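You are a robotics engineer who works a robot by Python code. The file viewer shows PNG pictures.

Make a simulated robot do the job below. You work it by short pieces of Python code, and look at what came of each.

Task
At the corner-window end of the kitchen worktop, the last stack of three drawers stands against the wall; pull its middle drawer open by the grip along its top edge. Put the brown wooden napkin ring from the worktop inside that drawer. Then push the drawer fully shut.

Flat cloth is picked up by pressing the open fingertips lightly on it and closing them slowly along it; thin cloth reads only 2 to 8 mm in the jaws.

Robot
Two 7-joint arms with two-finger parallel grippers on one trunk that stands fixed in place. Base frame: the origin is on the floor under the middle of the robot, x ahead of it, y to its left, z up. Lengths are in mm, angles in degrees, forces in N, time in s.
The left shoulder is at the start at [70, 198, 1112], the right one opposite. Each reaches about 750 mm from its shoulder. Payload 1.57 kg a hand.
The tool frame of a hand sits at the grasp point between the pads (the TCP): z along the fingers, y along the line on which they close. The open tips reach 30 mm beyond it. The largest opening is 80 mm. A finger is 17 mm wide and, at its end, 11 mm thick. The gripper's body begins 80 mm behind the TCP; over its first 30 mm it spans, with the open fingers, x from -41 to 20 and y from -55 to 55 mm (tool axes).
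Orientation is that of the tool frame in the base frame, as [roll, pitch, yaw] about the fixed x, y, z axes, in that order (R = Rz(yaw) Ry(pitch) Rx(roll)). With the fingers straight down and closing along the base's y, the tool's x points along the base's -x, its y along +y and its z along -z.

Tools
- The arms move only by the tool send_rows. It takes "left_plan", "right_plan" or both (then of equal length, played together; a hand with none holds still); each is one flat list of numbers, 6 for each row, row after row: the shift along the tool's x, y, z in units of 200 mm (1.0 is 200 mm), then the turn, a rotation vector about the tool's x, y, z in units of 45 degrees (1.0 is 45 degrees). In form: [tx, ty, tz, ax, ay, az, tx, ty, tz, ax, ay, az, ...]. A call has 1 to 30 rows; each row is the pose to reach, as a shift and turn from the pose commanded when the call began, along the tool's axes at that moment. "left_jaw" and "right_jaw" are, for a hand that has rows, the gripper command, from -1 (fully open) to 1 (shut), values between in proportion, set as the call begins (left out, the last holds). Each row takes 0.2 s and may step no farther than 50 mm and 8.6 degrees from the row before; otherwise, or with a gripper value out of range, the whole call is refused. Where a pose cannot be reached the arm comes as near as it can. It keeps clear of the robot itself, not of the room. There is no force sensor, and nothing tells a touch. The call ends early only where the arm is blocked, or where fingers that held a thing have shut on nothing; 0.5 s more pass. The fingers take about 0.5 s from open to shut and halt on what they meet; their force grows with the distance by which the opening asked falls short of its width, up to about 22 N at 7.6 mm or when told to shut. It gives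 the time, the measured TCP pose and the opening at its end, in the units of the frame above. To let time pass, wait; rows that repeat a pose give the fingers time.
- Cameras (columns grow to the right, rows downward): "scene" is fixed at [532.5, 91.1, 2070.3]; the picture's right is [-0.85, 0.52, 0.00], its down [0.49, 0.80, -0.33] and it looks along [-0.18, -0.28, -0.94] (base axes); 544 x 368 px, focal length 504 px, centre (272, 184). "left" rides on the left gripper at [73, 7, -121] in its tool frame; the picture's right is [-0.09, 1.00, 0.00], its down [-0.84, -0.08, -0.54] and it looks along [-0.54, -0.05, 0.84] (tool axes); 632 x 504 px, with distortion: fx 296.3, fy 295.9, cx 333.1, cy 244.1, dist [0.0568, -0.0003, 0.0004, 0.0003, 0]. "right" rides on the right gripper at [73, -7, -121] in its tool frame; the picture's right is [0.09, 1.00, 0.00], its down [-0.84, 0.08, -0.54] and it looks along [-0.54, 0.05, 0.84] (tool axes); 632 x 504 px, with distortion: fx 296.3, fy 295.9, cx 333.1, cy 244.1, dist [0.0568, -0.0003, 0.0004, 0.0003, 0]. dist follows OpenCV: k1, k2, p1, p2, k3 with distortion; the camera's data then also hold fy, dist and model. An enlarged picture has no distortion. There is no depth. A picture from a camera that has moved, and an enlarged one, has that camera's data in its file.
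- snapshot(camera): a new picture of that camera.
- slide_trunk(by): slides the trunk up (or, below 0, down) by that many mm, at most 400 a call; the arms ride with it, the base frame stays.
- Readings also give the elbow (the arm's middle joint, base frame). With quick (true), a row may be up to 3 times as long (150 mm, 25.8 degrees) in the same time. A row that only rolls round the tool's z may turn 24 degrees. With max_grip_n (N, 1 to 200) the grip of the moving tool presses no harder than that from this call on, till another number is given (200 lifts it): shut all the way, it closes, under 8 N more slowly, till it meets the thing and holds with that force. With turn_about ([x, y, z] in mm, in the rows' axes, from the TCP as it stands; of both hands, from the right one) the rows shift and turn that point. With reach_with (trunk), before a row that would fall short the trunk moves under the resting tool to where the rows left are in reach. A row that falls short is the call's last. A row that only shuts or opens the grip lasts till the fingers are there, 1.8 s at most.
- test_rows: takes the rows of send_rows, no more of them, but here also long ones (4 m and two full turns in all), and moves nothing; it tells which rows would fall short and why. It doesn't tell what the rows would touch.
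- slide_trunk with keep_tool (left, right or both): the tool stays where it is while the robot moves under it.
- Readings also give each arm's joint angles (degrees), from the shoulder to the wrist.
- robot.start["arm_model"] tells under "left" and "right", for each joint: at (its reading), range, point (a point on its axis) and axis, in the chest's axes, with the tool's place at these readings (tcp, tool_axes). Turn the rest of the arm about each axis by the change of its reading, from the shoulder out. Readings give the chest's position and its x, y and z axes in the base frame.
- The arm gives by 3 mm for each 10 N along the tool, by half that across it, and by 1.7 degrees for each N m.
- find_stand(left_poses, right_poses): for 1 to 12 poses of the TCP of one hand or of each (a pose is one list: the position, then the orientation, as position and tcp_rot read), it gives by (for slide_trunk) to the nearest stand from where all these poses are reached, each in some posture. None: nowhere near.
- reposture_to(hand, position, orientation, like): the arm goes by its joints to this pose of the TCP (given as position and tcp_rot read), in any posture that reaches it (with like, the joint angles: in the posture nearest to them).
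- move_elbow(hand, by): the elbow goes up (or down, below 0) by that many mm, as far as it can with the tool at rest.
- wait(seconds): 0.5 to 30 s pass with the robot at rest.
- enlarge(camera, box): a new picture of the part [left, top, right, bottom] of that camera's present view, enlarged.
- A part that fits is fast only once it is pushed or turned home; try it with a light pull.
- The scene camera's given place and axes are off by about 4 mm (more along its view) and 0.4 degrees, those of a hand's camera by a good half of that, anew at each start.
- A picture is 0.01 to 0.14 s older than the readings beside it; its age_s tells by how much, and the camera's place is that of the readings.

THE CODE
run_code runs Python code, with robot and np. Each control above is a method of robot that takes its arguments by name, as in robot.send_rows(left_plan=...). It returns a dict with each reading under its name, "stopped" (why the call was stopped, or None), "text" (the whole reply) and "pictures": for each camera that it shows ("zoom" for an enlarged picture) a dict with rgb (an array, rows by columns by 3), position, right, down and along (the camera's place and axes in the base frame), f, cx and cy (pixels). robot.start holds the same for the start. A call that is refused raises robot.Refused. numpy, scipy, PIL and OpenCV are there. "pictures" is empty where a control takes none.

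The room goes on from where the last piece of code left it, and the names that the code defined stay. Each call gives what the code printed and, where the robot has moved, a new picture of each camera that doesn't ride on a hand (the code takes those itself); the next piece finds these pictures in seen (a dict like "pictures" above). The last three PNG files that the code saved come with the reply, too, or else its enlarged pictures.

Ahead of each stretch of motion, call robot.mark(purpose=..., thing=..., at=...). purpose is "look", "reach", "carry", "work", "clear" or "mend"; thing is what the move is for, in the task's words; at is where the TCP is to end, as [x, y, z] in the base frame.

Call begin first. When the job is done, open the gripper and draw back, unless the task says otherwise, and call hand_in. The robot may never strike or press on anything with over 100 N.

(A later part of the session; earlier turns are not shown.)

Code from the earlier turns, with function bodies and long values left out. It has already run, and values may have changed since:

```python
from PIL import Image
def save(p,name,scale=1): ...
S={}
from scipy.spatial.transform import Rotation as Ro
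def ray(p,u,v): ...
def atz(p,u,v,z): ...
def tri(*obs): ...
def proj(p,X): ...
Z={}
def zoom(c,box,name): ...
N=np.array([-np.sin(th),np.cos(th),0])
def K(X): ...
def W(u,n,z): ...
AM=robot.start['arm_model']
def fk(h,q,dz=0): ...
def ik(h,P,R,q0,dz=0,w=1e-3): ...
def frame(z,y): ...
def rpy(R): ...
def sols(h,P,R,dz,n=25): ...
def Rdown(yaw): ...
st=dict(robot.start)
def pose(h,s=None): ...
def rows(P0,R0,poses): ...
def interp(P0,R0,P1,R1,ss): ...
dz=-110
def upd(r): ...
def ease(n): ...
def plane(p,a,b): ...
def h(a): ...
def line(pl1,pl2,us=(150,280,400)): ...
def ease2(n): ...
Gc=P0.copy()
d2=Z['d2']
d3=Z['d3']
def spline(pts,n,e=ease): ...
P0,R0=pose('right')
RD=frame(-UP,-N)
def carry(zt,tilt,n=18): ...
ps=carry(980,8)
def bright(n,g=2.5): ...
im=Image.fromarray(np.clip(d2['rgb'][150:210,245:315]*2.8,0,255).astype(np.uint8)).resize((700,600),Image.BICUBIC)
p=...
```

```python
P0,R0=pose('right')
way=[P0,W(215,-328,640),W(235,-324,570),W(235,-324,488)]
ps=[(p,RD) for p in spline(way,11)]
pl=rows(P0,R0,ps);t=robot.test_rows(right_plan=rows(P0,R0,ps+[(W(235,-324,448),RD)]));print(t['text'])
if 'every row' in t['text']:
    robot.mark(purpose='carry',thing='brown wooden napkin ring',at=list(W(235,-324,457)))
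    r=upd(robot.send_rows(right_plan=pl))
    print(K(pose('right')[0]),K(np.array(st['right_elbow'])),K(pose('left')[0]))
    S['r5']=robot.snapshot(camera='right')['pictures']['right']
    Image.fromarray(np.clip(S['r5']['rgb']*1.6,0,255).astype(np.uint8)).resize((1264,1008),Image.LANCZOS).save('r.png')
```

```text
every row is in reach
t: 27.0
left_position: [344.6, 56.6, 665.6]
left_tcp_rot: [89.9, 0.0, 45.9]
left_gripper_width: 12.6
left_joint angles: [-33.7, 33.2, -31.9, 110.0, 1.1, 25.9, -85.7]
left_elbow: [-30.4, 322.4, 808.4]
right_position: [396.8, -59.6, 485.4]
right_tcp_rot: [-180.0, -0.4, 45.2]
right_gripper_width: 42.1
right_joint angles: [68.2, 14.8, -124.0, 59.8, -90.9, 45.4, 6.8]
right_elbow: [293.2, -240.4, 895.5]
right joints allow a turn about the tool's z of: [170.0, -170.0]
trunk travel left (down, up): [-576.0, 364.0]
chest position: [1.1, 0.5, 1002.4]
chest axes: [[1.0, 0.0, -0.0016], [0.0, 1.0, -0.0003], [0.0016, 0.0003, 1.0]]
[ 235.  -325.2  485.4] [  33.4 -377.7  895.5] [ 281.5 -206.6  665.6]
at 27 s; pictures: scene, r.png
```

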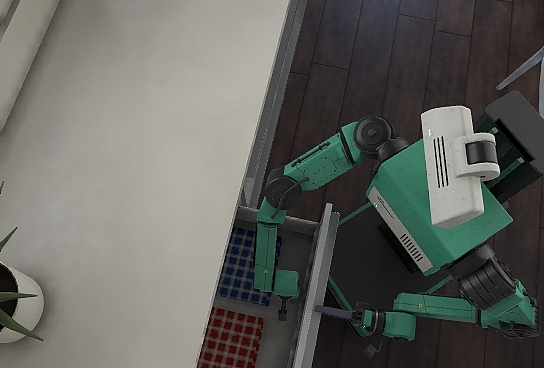

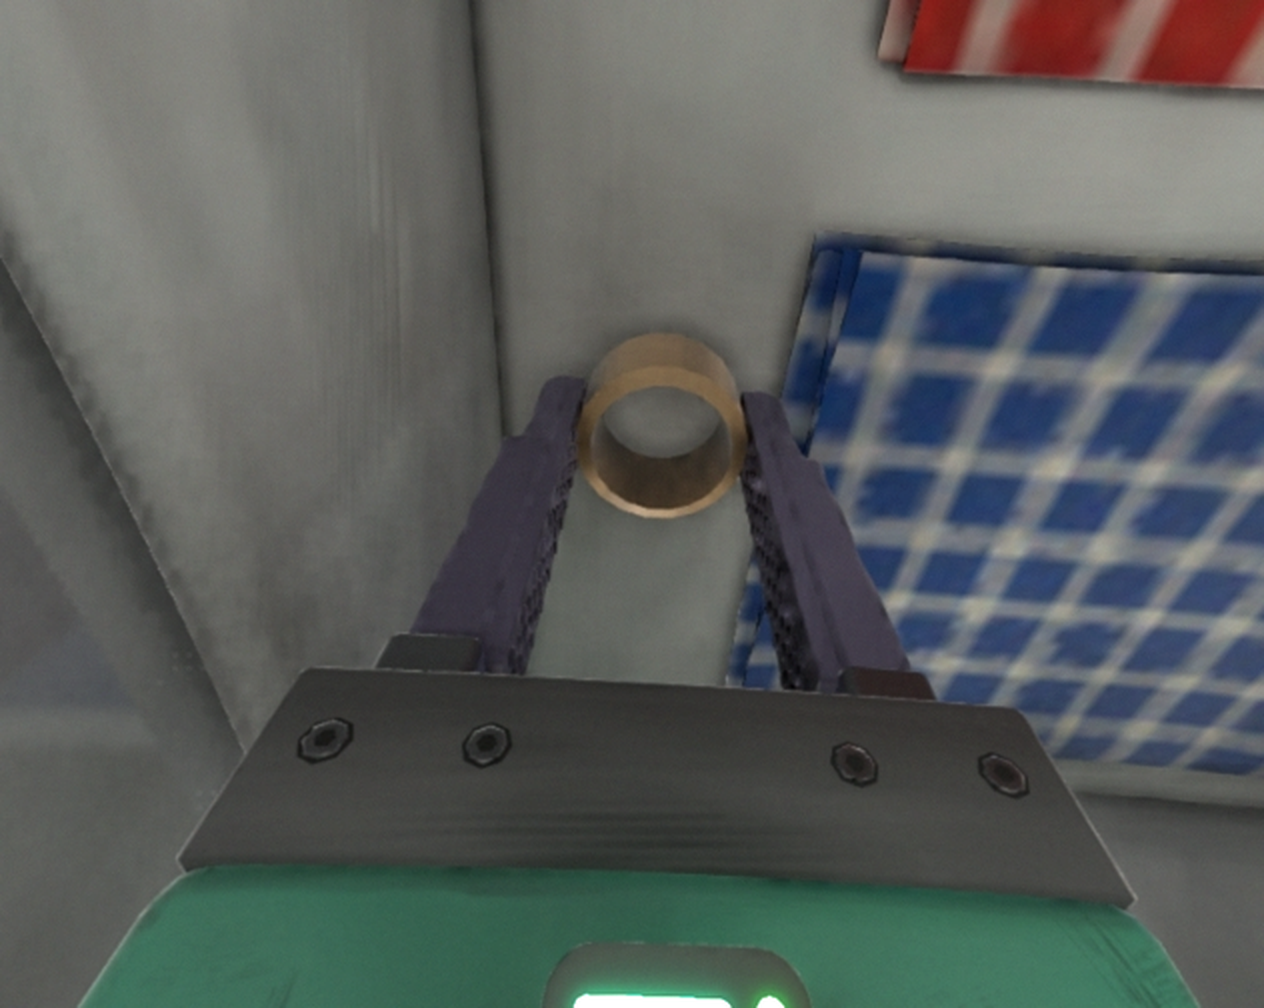

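```python
p=S['r5']
for z in (410,415,420,425,430,435,440):
    print(z,'edge',K(atz(p,*h((471,5)),z)),K(atz(p,*h((502,430)),z)),'corner',K(atz(p,*h((815,234)),z)),'red',K(atz(p,*h((879,60)),z)),'| before: edge',K(atz(Z['f1'],189,60,z)),'corner',K(atz(Z['f1'],503,68,z)),'red',K(atz(Z['f3'],148,312,z)))
for a,b in (((Z['f1'],503,68),(815,234)),((Z['f1'],547,86),(862,252))):
    X,e=tri(a,(p,*h(b)));print(K(X),e)
for z in (410,420,430): print('side',z,K(atz(p,*h((1100,797)),z)),K(atz(p,*h((1255,809)),z)),K(atz(S['r4'],*h((900,468)),z)),K(atz(S['r4'],*h((1100,487)),z)),'cloth far',K(atz(p,*h((1100,765)),z)),K(atz(S['r4'],*h((900,436)),z)))
# ring bottom relative to the TCP, as the same camera sees it
PR,RRm=pose('right')
for zz in (35,37,39,41): print(zz,proj(p,PR+RRm@[22,0,zz])*2,proj(p,PR+RRm@[22,0,zz-25.5])*2,proj(p,PR+RRm@[-22,0,zz-25.5])*2,proj(p,PR+RRm@[0,-22,zz-25.5])*2,proj(p,PR+RRm@[0,22,zz-25.5])*2)
zoom('right',[380,10,500,150],'f4');bright('f4',1.8)
```

```text
410 edge [ 324.  -266.7  410. ] [ 202.9 -265.6  410. ] corner [ 279.4 -366.6  410. ] red [ 322.1 -373.7  410. ] | before: edge [ 276.1 -269.7  410. ] corner [ 283.4 -366.2  410. ] red [ 314.4 -369.1  410. ]
415 edge [ 323.6 -268.   415. ] [ 205.6 -266.9  415. ] corner [ 280.1 -365.4  415. ] red [ 321.7 -372.3  415. ] | before: edge [ 275.7 -270.4  415. ] corner [ 282.9 -365.8  415. ] red [ 314.7 -369.   415. ]
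420 edge [ 323.3 -269.3  420. ] [ 208.2 -268.2  420. ] corner [ 280.8 -364.2  420. ] red [ 321.4 -370.9  420. ] | before: edge [ 275.3 -271.2  420. ] corner [ 282.4 -365.3  420. ] red [ 315.1 -368.8  420. ]
425 edge [ 322.9 -270.6  425. ] [ 210.9 -269.5  425. ] corner [ 281.6 -363.   425. ] red [ 321.1 -369.5  425. ] | before: edge [ 274.9 -271.9  425. ] corner [ 281.9 -364.9  425. ] red [ 315.5 -368.7  425. ]
430 edge [ 322.5 -271.9  430. ] [ 213.6 -270.9  430. ] corner [ 282.3 -361.8  430. ] red [ 320.7 -368.1  430. ] | before: edge [ 274.5 -272.7  430. ] corner [ 281.5 -364.5  430. ] red [ 315.8 -368.5  430. ]
435 edge [ 322.1 -273.2  435. ] [ 216.2 -272.2  435. ] corner [ 283.  -360.6  435. ] red [ 320.4 -366.7  435. ] | before: edge [ 274.1 -273.4  435. ] corner [ 281. -364.  435.] red [ 316.2 -368.3  435. ]
440 edge [ 321.7 -274.5  440. ] [ 218.9 -273.5  440. ] corner [ 283.8 -359.4  440. ] red [ 320.  -365.3  440. ] | before: edge [ 273.7 -274.1  440. ] corner [ 280.5 -363.6  440. ] red [ 316.6 -368.2  440. ]
[ 281.7 -364.3  422.7] [0.9, 0.9]
[ 278.4 -378.   425.8] [0.8, 0.8]
side 410 [  -0.4 -587.3  410. ] [   1.7 -669.5  410. ] [  15.8 -541.7  410. ] [  12.9 -703.9  410. ] cloth far [  27.7 -574.5  410. ] [  44.1 -532.7  410. ]
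side 420 [  15.2 -573.8  420. ] [  17.1 -651.9  420. ] [  21.3 -536.6  420. ] [  18.5 -694.8  420. ] cloth far [  41.8 -561.6  420. ] [  48.9 -527.8  420. ]
side 430 [  30.7 -560.2  430. ] [  32.5 -634.2  430. ] [  26.9 -531.5  430. ] [  24.1 -685.8  430. ] cloth far [  55.9 -548.8  430. ] [  53.8 -522.9  430. ]
35 [676.2 335.6] [677.5 371.2] [661.2 521.4] [582.5 445.2] [753.7 459.2]
37 [676.1 333.2] [677.3 368. ] [661.2 517.2] [583.4 441.5] [752.8 455.3]
39 [676.  330.9] [677.2 364.9] [661.3 513. ] [584.3 437.8] [751.8 451.6]
41 [676.  328.6] [677.1 361.9] [661.4 509. ] [585.2 434.2] [751.  447.9]
f4 (504, 632, 3) 1110.1 -74.6 849.5
at 27 s; pictures: f4.png
```

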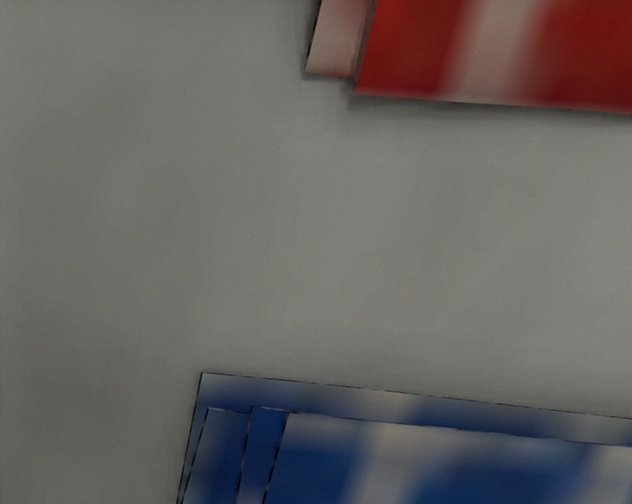

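```python
P0,R0=pose('right');PD=P0+[0,0,-24.5]+N*2
robot.mark(purpose='carry',thing='brown wooden napkin ring',at=list(PD))
r=upd(robot.send_rows(right_plan=rows(P0,R0,[(P0+(PD-P0)*s,R0) for s in (0.35,0.7,0.92,1)])))
print(K(pose('right')[0]))
a=robot.snapshot(camera='right')['pictures']['right'];S['r6']=a
robot.mark(purpose='clear',thing='brown wooden napkin ring',at=list(PD))
r=upd(robot.send_rows(right_plan=[0]*6,right_jaw=1-2*56/80))
b=robot.snapshot(camera='right')['pictures']['right'];S['r7']=b
Image.fromarray(np.clip(np.hstack([a['rgb'][100:340,200:460],b['rgb'][100:340,200:460]])*1.6,0,255).astype(np.uint8)).resize((1300,600),Image.LANCZOS).save('r.png')
```

```text
t: 28.1
left_position: [344.6, 56.6, 665.6]
left_tcp_rot: [89.9, 0.0, 45.9]
left_gripper_width: 12.6
left_joint angles: [-33.7, 33.2, -31.9, 110.0, 1.1, 25.9, -85.7]
left_elbow: [-30.4, 322.4, 808.4]
right_position: [397.6, -58.6, 462.4]
right_tcp_rot: [-180.0, -0.4, 45.2]
right_gripper_width: 42.1
right_joint angles: [63.5, 12.1, -123.5, 52.7, -90.1, 43.7, 3.3]
right_elbow: [287.5, -227.8, 876.5]
right joints allow a turn about the tool's z of: [170.0, -170.0]
trunk travel left (down, up): [-576.0, 364.0]
chest position: [1.1, 0.4, 1002.4]
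chest axes: [[1.0, 0.0, -0.0016], [0.0, 1.0, -0.0003], [0.0016, 0.0003, 1.0]]
[ 236.3 -325.1  462.4]
t: 28.7
left_position: [344.6, 56.6, 665.6]
left_tcp_rot: [89.9, 0.0, 45.9]
left_gripper_width: 12.6
left_joint angles: [-33.7, 33.2, -31.9, 110.0, 1.1, 25.9, -85.7]
left_elbow: [-30.4, 322.4, 808.4]
right_position: [395.0, -58.5, 462.5]
right_tcp_rot: [-179.9, -0.3, 45.2]
right_gripper_width: 56.2
right_joint angles: [63.6, 12.0, -123.5, 52.7, -90.0, 43.8, 3.4]
right_elbow: [287.5, -227.8, 876.5]
right joints allow a turn about the tool's z of: [170.0, -170.0]
trunk travel left (down, up): [-576.0, 364.0]
chest position: [1.0, 0.5, 1002.4]
chest axes: [[1.0, 0.0, -0.0015], [0.0, 1.0, -0.0004], [0.0015, 0.0004, 1.0]]
at 29 s; pictures: scene, r.png
```

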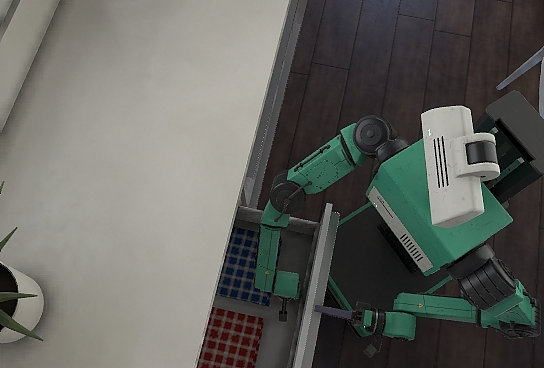

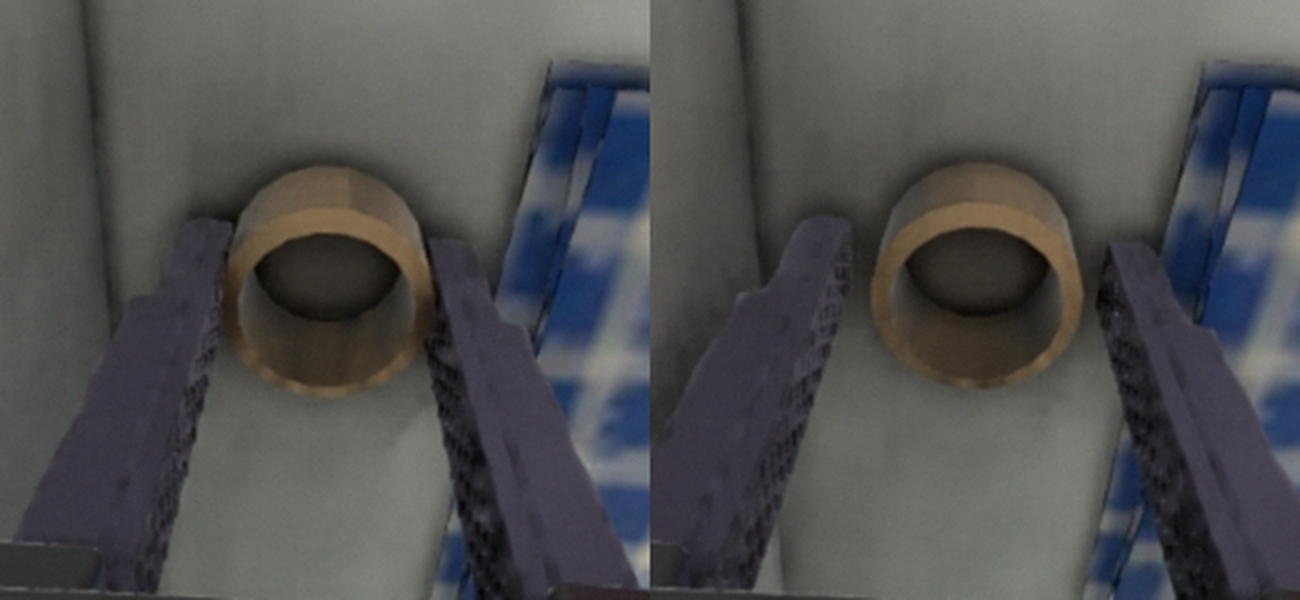

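```python
P0,R0=pose('right');k=K(P0)
way=[P0,P0+[0,0,60],P0+[0,0,130],W(222,-330,720),W(190,-338,840)]
ps=[(p,R0) for p in spline(way,13)]
pl=rows(P0,R0,ps);t=robot.test_rows(right_plan=pl);print(t['text'])
if 'every row' in t['text']:
    robot.mark(purpose='clear',thing='brown wooden napkin ring',at=list(way[-1]))
    r=upd(robot.send_rows(right_plan=pl))
    print(K(pose('right')[0]),K(np.array(st['right_elbow'])),K(pose('left')[0]))
    S['r8']=robot.snapshot(camera='right')['pictures']['right'];save(S['r8'],'r.png',2)
    S['l5']=robot.snapshot(camera='left')['pictures']['left'];save(S['l5'],'l.png',2)
```

```text
every row is in reach
t: 31.8
left_position: [344.5, 56.6, 665.6]
left_tcp_rot: [89.9, 0.0, 45.9]
left_gripper_width: 12.6
left_joint angles: [-33.7, 33.2, -31.9, 110.0, 1.1, 25.9, -85.7]
left_elbow: [-30.4, 322.4, 808.4]
right_position: [375.9, -99.9, 839.2]
right_tcp_rot: [179.9, -0.4, 45.3]
right_gripper_width: 56.2
right_joint angles: [116.6, 45.1, -111.9, 107.9, -73.3, 82.0, 12.8]
right_elbow: [249.5, -357.8, 1081.3]
right joints allow a turn about the tool's z of: [170.0, -180.0]
trunk travel left (down, up): [-576.0, 364.0]
chest position: [0.9, 0.2, 1002.3]
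chest axes: [[1.0, 0.0, -0.0014], [0.0, 1.0, -0.0001], [0.0014, 0.0001, 1.0]]
[ 191.6 -338.5  839.2] [ -81.1 -428.6 1081.3] [ 281.5 -206.5  665.6]
at 32 s; pictures: scene, r.png, l.png
```

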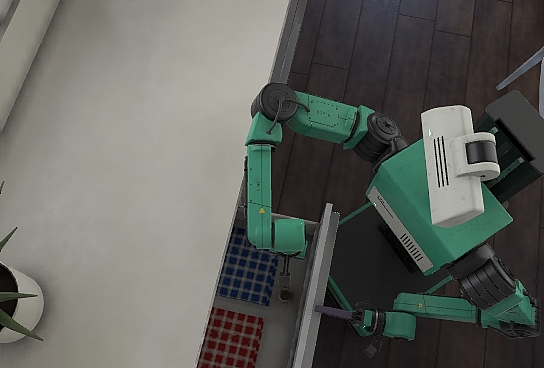

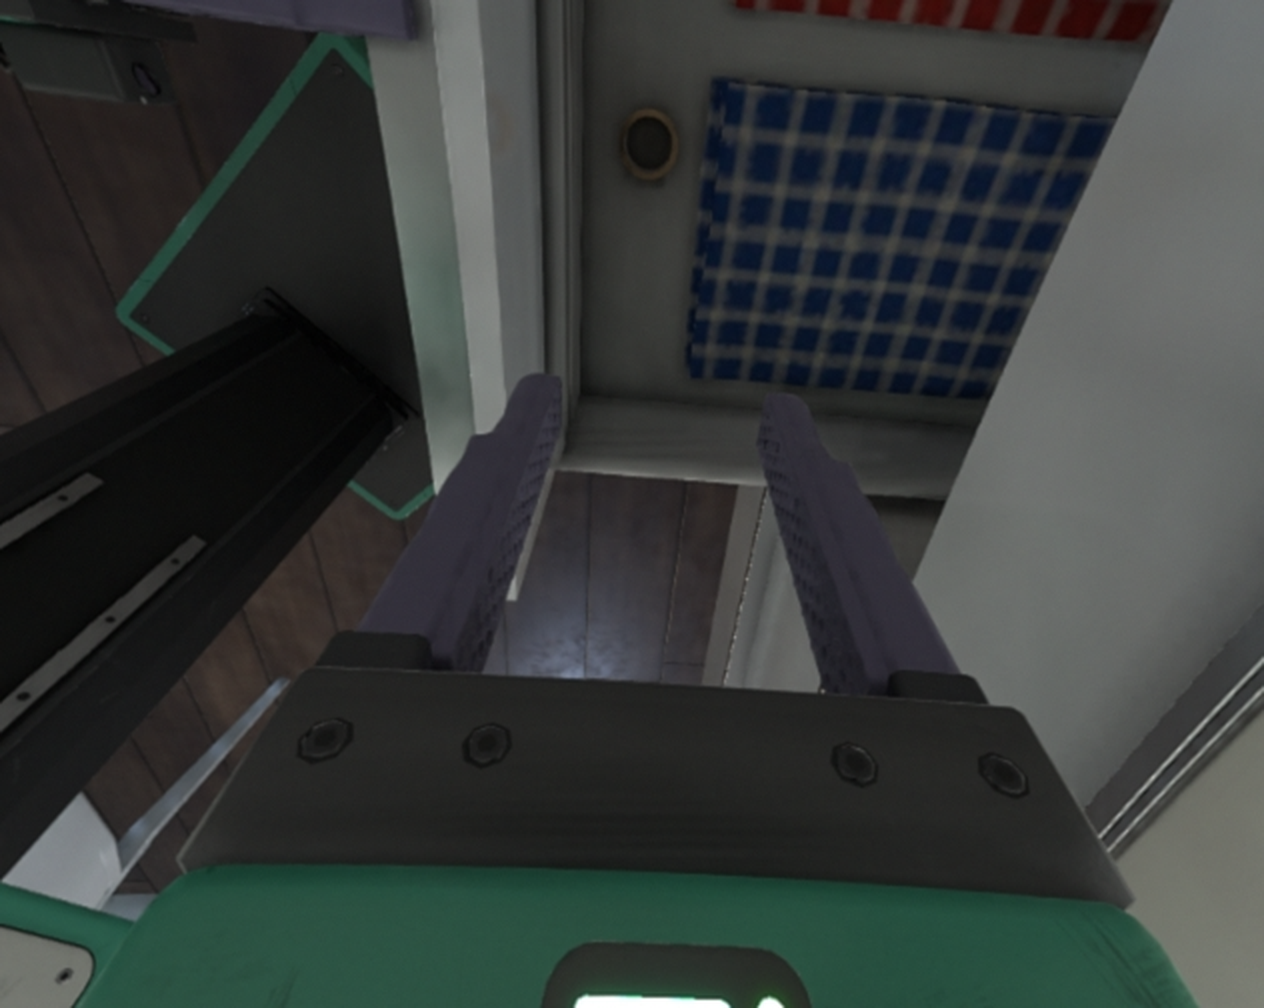

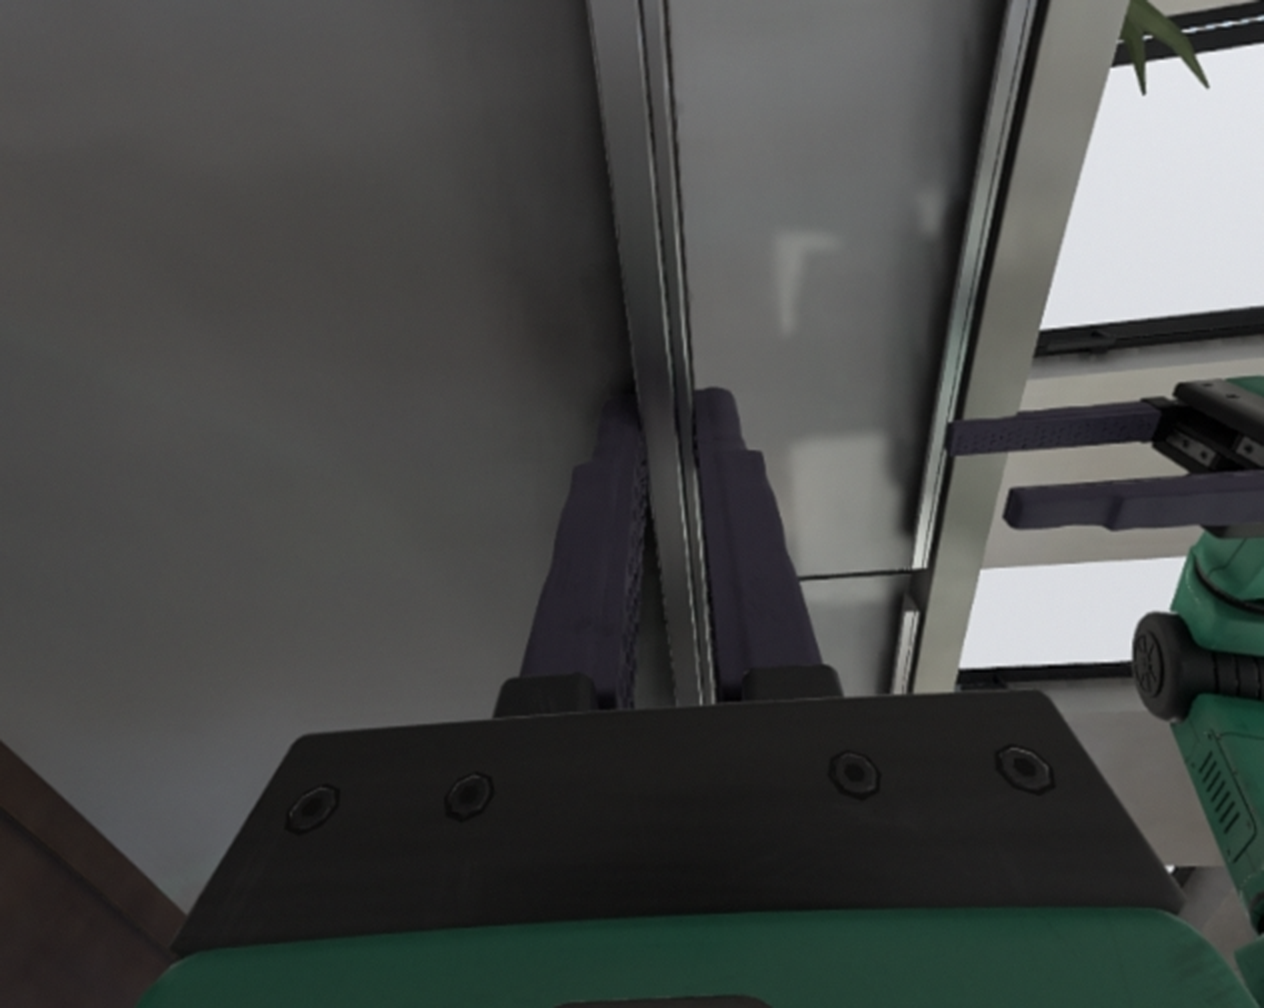

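```python
Rp=Ro.from_euler('xyz',[90,0,45.8],degrees=True).as_matrix()
P0,_=pose('left')
pl=rows(P0,Rp,[(P0-N*273*s,Rp) for s in ease2(18)])
t=robot.test_rows(left_plan=pl);print(t['text'])
if 'every row' in t['text']:
    robot.mark(purpose='work',thing='middle drawer',at=list(P0-N*273))
    r=upd(robot.send_rows(left_plan=pl))
    print(K(pose('left')[0]),K(Gc))
    S['l6']=robot.snapshot(camera='left')['pictures']['left']
    Image.fromarray(np.hstack([S['l3']['rgb'],S['l6']['rgb']])).save('l.png')
    S['r9']=robot.snapshot(camera='right')['pictures']['right'];save(S['r9'],'r.png',2)
```

```text
every row is in reach
t: 35.9
left_position: [536.8, -135.0, 666.6]
left_tcp_rot: [89.8, -0.1, 45.8]
left_gripper_width: 12.6
left_joint angles: [14.6, -6.0, -45.6, 59.4, 4.8, 16.3, -88.4]
left_elbow: [148.8, 151.1, 769.0]
right_position: [374.0, -98.5, 840.0]
right_tcp_rot: [179.8, -0.2, 45.4]
right_gripper_width: 56.2
right_joint angles: [116.6, 45.0, -111.9, 107.8, -73.3, 82.1, 12.8]
right_elbow: [249.5, -357.8, 1081.3]
left joints allow a turn about the tool's z of: [10.0, -310.0]
trunk travel left (down, up): [-576.0, 364.0]
chest position: [0.3, -1.4, 1002.5]
chest axes: [[1.0, 0.0003, -0.0005], [-0.0003, 1.0, 0.0002], [0.0005, -0.0002, 1.0]]
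[ 279.1 -478.   666.6] [ 279.9 -477.6  665.4]
at 36 s; pictures: scene, l.png, r.png
```

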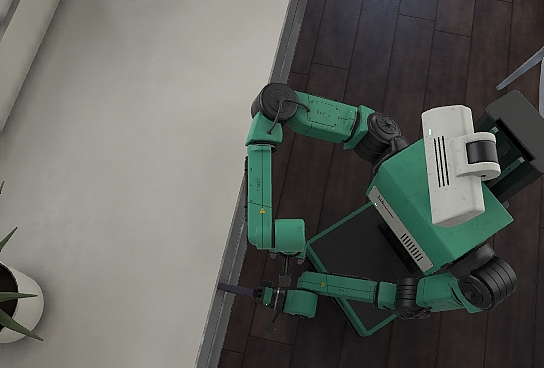

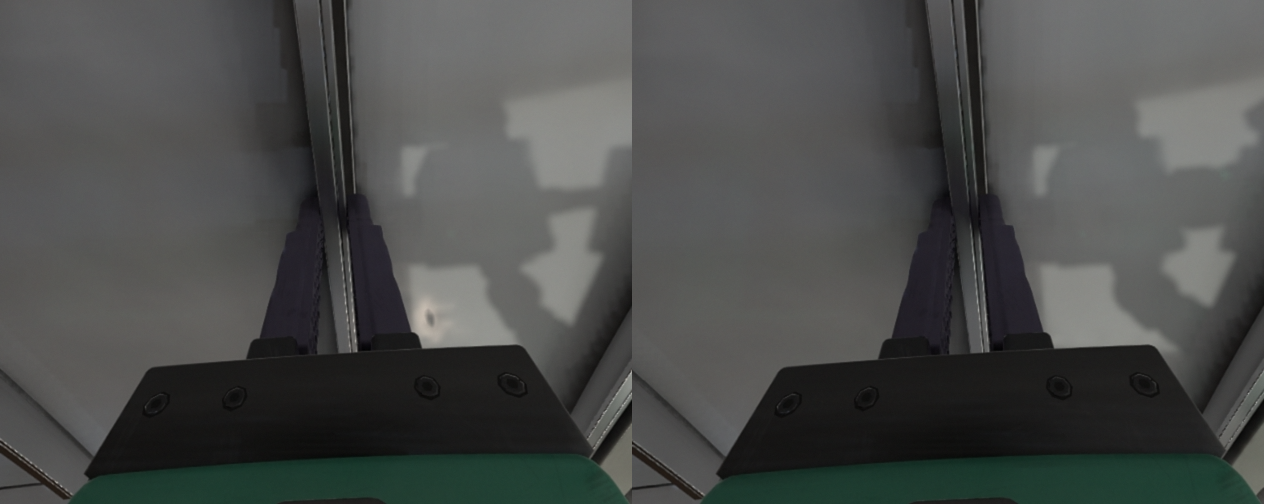

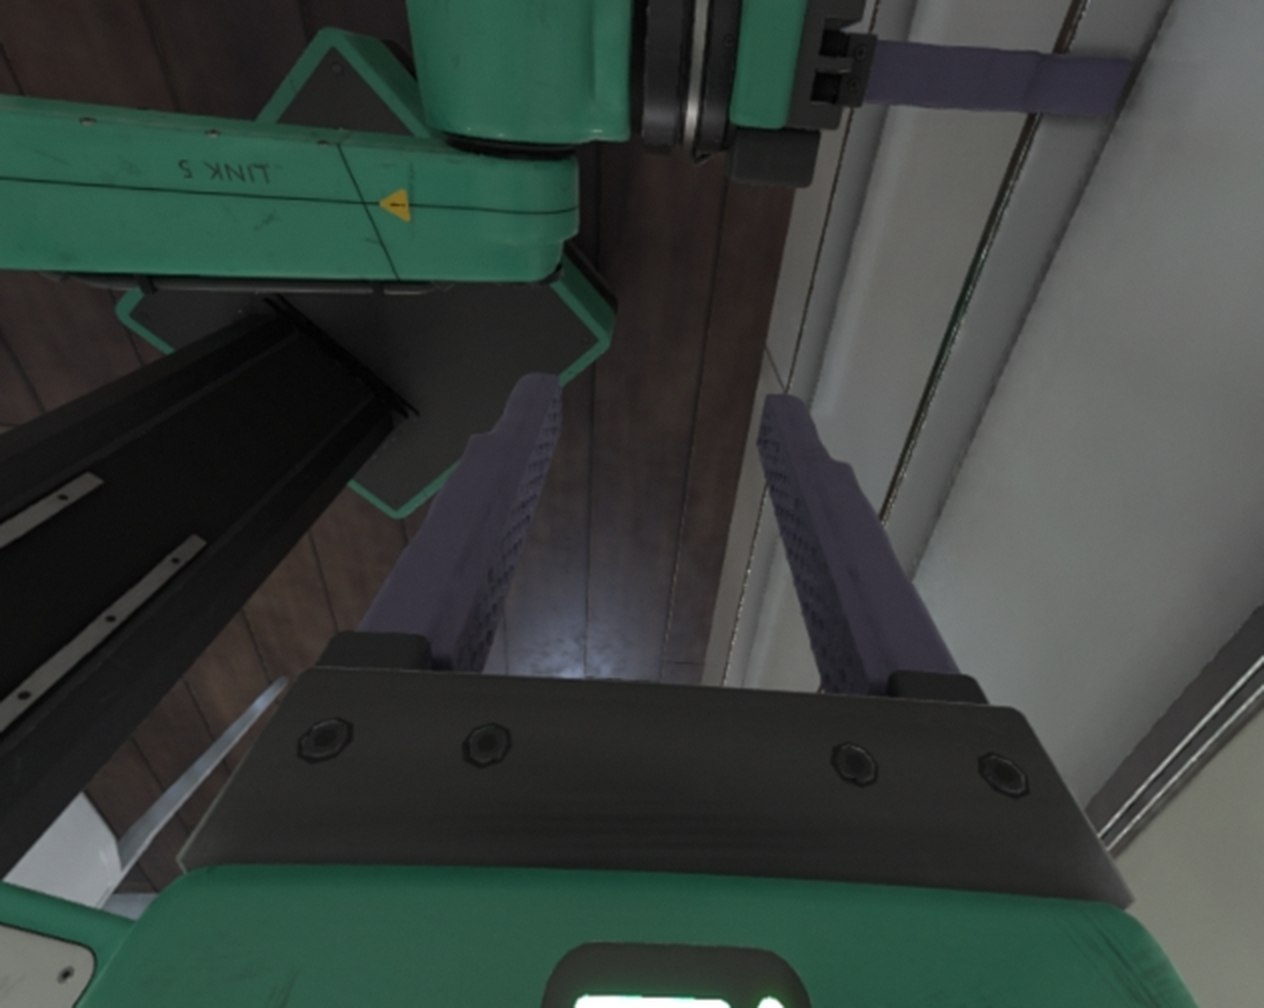

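```python
P0,R0=pose('left');PE=P0+N*130
robot.mark(purpose='clear',thing='middle drawer',at=list(PE))
r=upd(robot.send_rows(left_plan=[0]*6,left_jaw=-0.3))
if st['left_gripper_width']>35:
    r=upd(robot.send_rows(left_plan=rows(P0,R0,[(P0+N*130*s,R0) for s in ease(6)])))
print(K(pose('left')[0]))
S['r10']=robot.snapshot(camera='right')['pictures']['right'];save(S['r10'],'r.png',2)
S['l7']=robot.snapshot(camera='left')['pictures']['left'];save(S['l7'],'l.png',2)
zoom('right',[440,20,600,148],'e')
```

```text
t: 36.8
left_position: [539.8, -135.8, 663.9]
left_tcp_rot: [89.9, 0.0, 45.9]
left_gripper_width: 51.5
left_joint angles: [15.2, -6.4, -45.6, 58.4, 5.0, 16.6, -88.4]
left_elbow: [152.4, 152.0, 768.6]
right_position: [374.2, -100.2, 839.4]
right_tcp_rot: [179.9, -0.2, 45.3]
right_gripper_width: 56.2
right_joint angles: [116.7, 45.1, -111.8, 108.1, -73.3, 82.1, 12.9]
right_elbow: [249.5, -357.8, 1081.3]
left joints allow a turn about the tool's z of: [10.0, -310.0]
trunk travel left (down, up): [-576.0, 364.0]
chest position: [3.6, -1.0, 1002.4]
chest axes: [[1.0, -0.0001, -0.0022], [0.0001, 1.0, 0.0008], [0.0022, -0.0008, 1.0]]
t: 38.4
left_position: [447.1, -44.9, 665.0]
left_tcp_rot: [89.9, 0.0, 45.9]
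left_gripper_width: 51.5
left_joint angles: [-7.8, 14.9, -42.9, 92.4, 1.9, 13.6, -86.5]
left_elbow: [58.1, 243.7, 752.6]
right_position: [374.3, -99.8, 839.2]
right_tcp_rot: [179.9, -0.2, 45.3]
right_gripper_width: 56.2
right_joint angles: [116.7, 45.1, -111.8, 107.9, -73.2, 82.2, 12.8]
right_elbow: [250.3, -355.7, 1081.3]
left joints allow a turn about the tool's z of: [130.0, -320.0]
trunk travel left (down, up): [-576.0, 364.0]
chest position: [3.2, -0.6, 1001.9]
chest axes: [[1.0, 0.0, -0.0019], [0.0, 1.0, 0.0004], [0.0019, -0.0004, 1.0]]
[ 280.7 -350.9  665. ]
e (504, 632, 3) 1199.9 -408.5 876.8
at 38 s; pictures: scene, r.png, l.png, e.png
```

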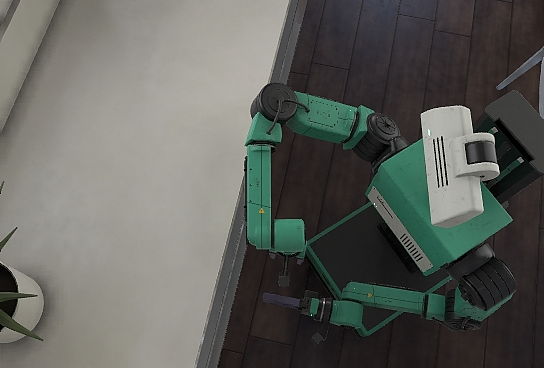

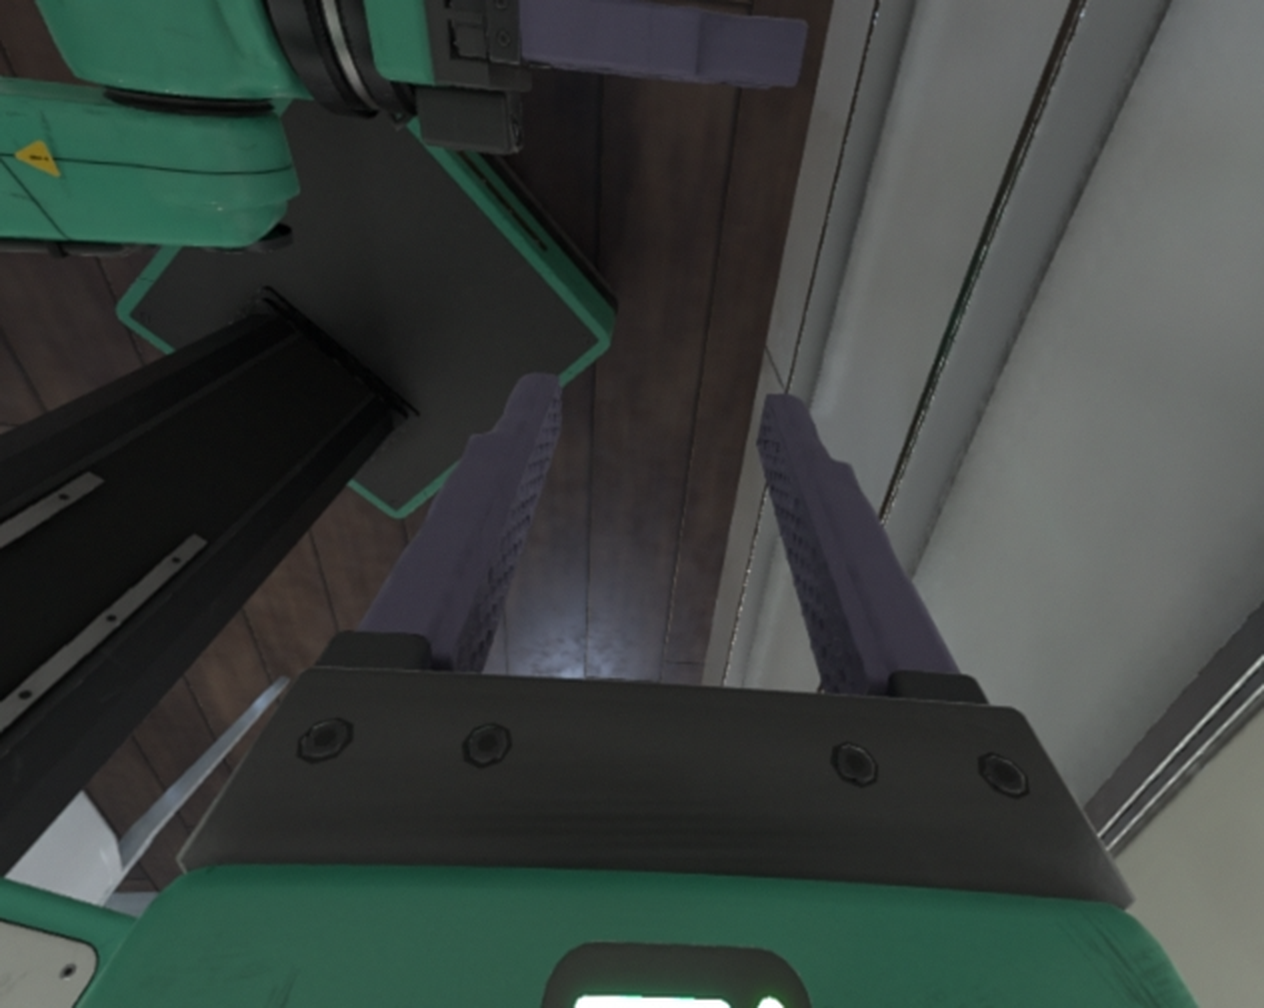

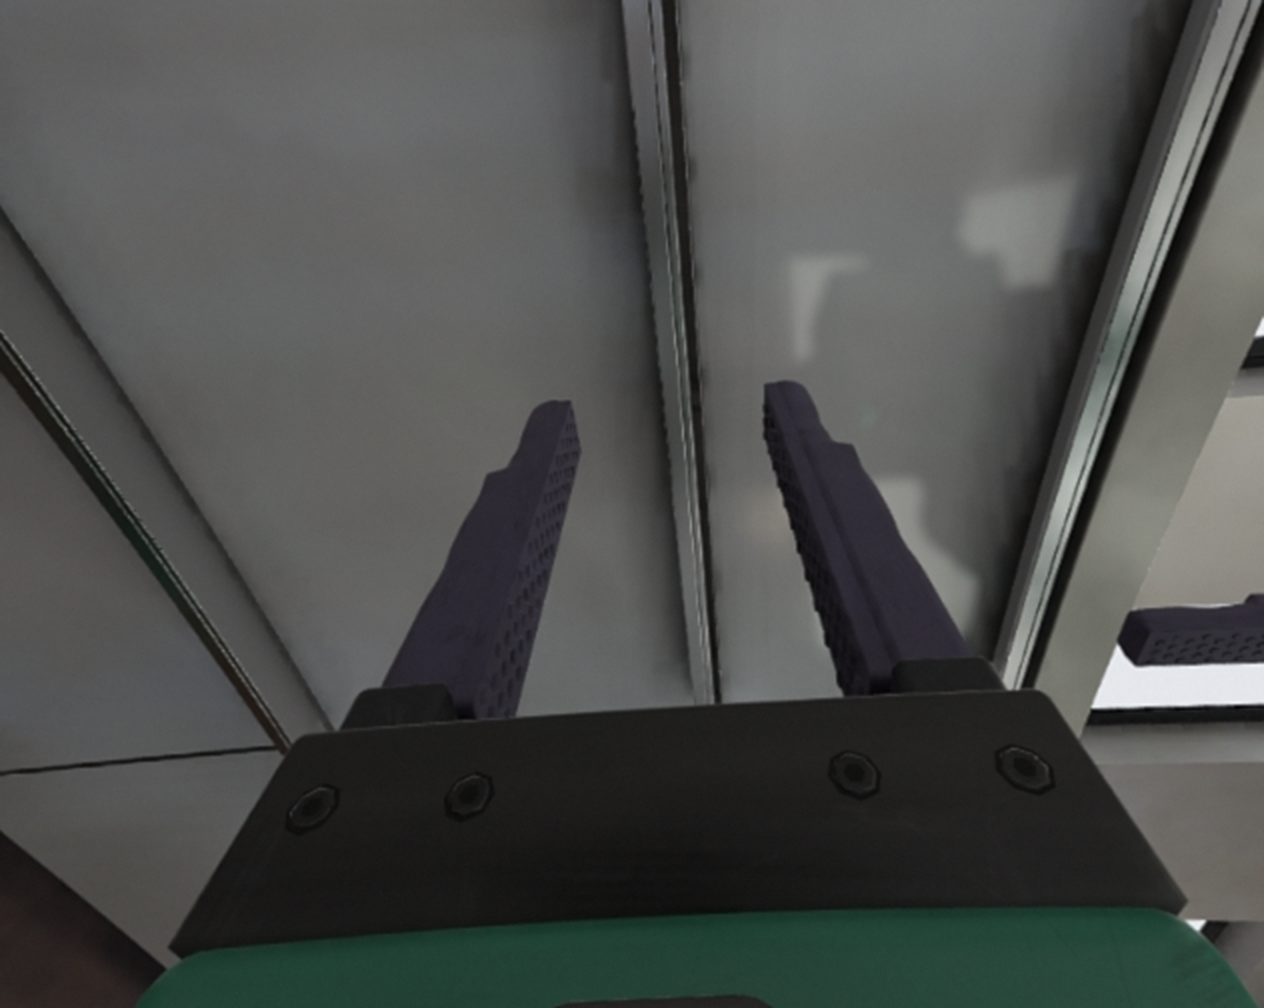

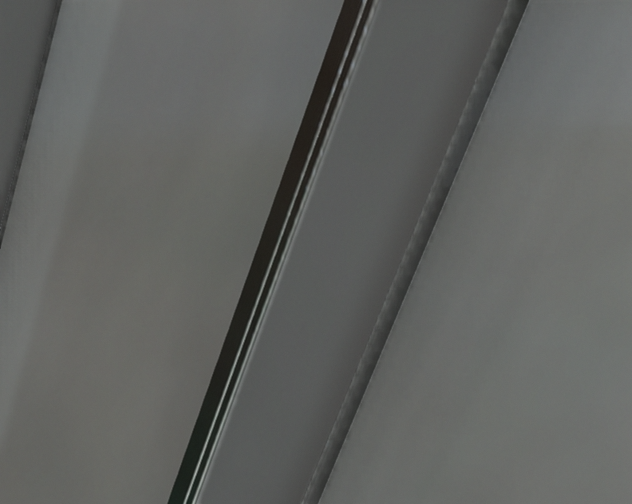

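```python
p=zoom('scene',[180,220,290,368],'s4')
a=Z['s3']['rgb'];b=p['rgb']
for y in (200,260,320):
    pa=a[y-1:y+2,170:280].mean((0,2));pb=b[y-1:y+2,170:280].mean((0,2))
    print(y,[round(float(np.abs(np.roll(pb,s)-pa)[5:-5].mean()),1) for s in (-2,-1,0,1,2)])
Image.fromarray(np.hstack([a[180:360,160:290],b[180:360,160:290]])).resize((1040,720),Image.LANCZOS).save('cmp.png')
```

```text
s4 (368, 544, 3) 1252.1 364.0 -89.5
200 [8.1, 6.2, 3.2, 6.4, 8.4]
260 [7.0, 5.5, 2.1, 5.9, 7.0]
320 [7.6, 6.7, 2.9, 7.1, 8.6]
at 38 s; pictures: s4.png, cmp.png
```

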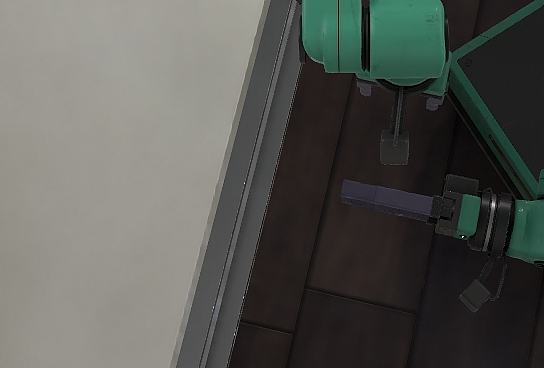

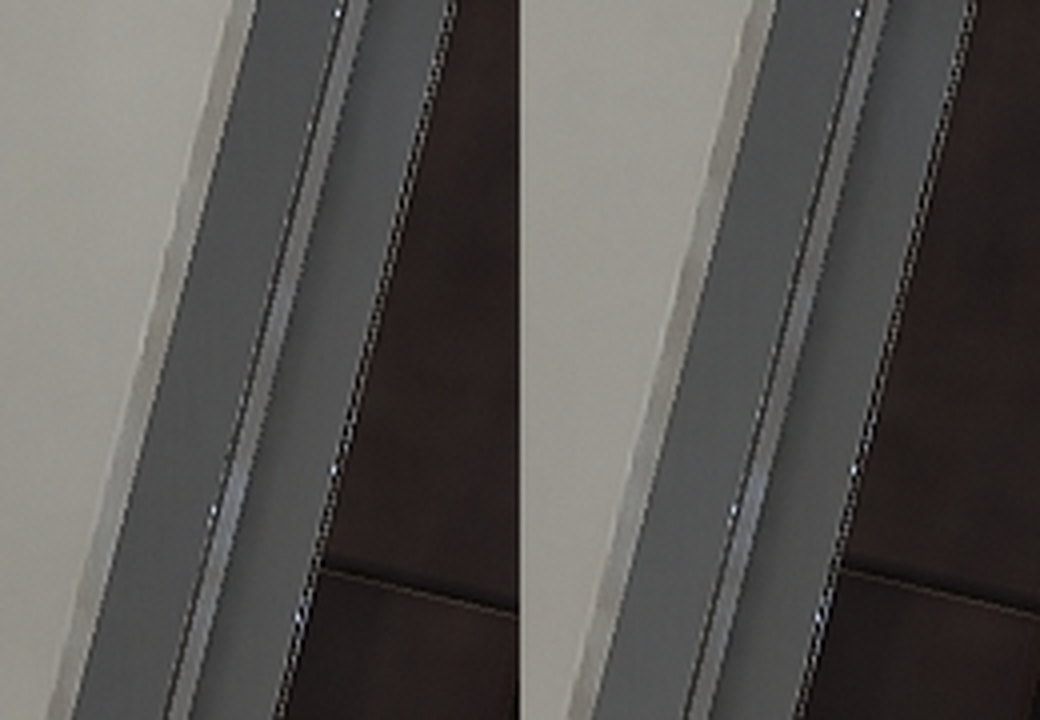

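Request:
hand_in()

```text
Handed in.
```

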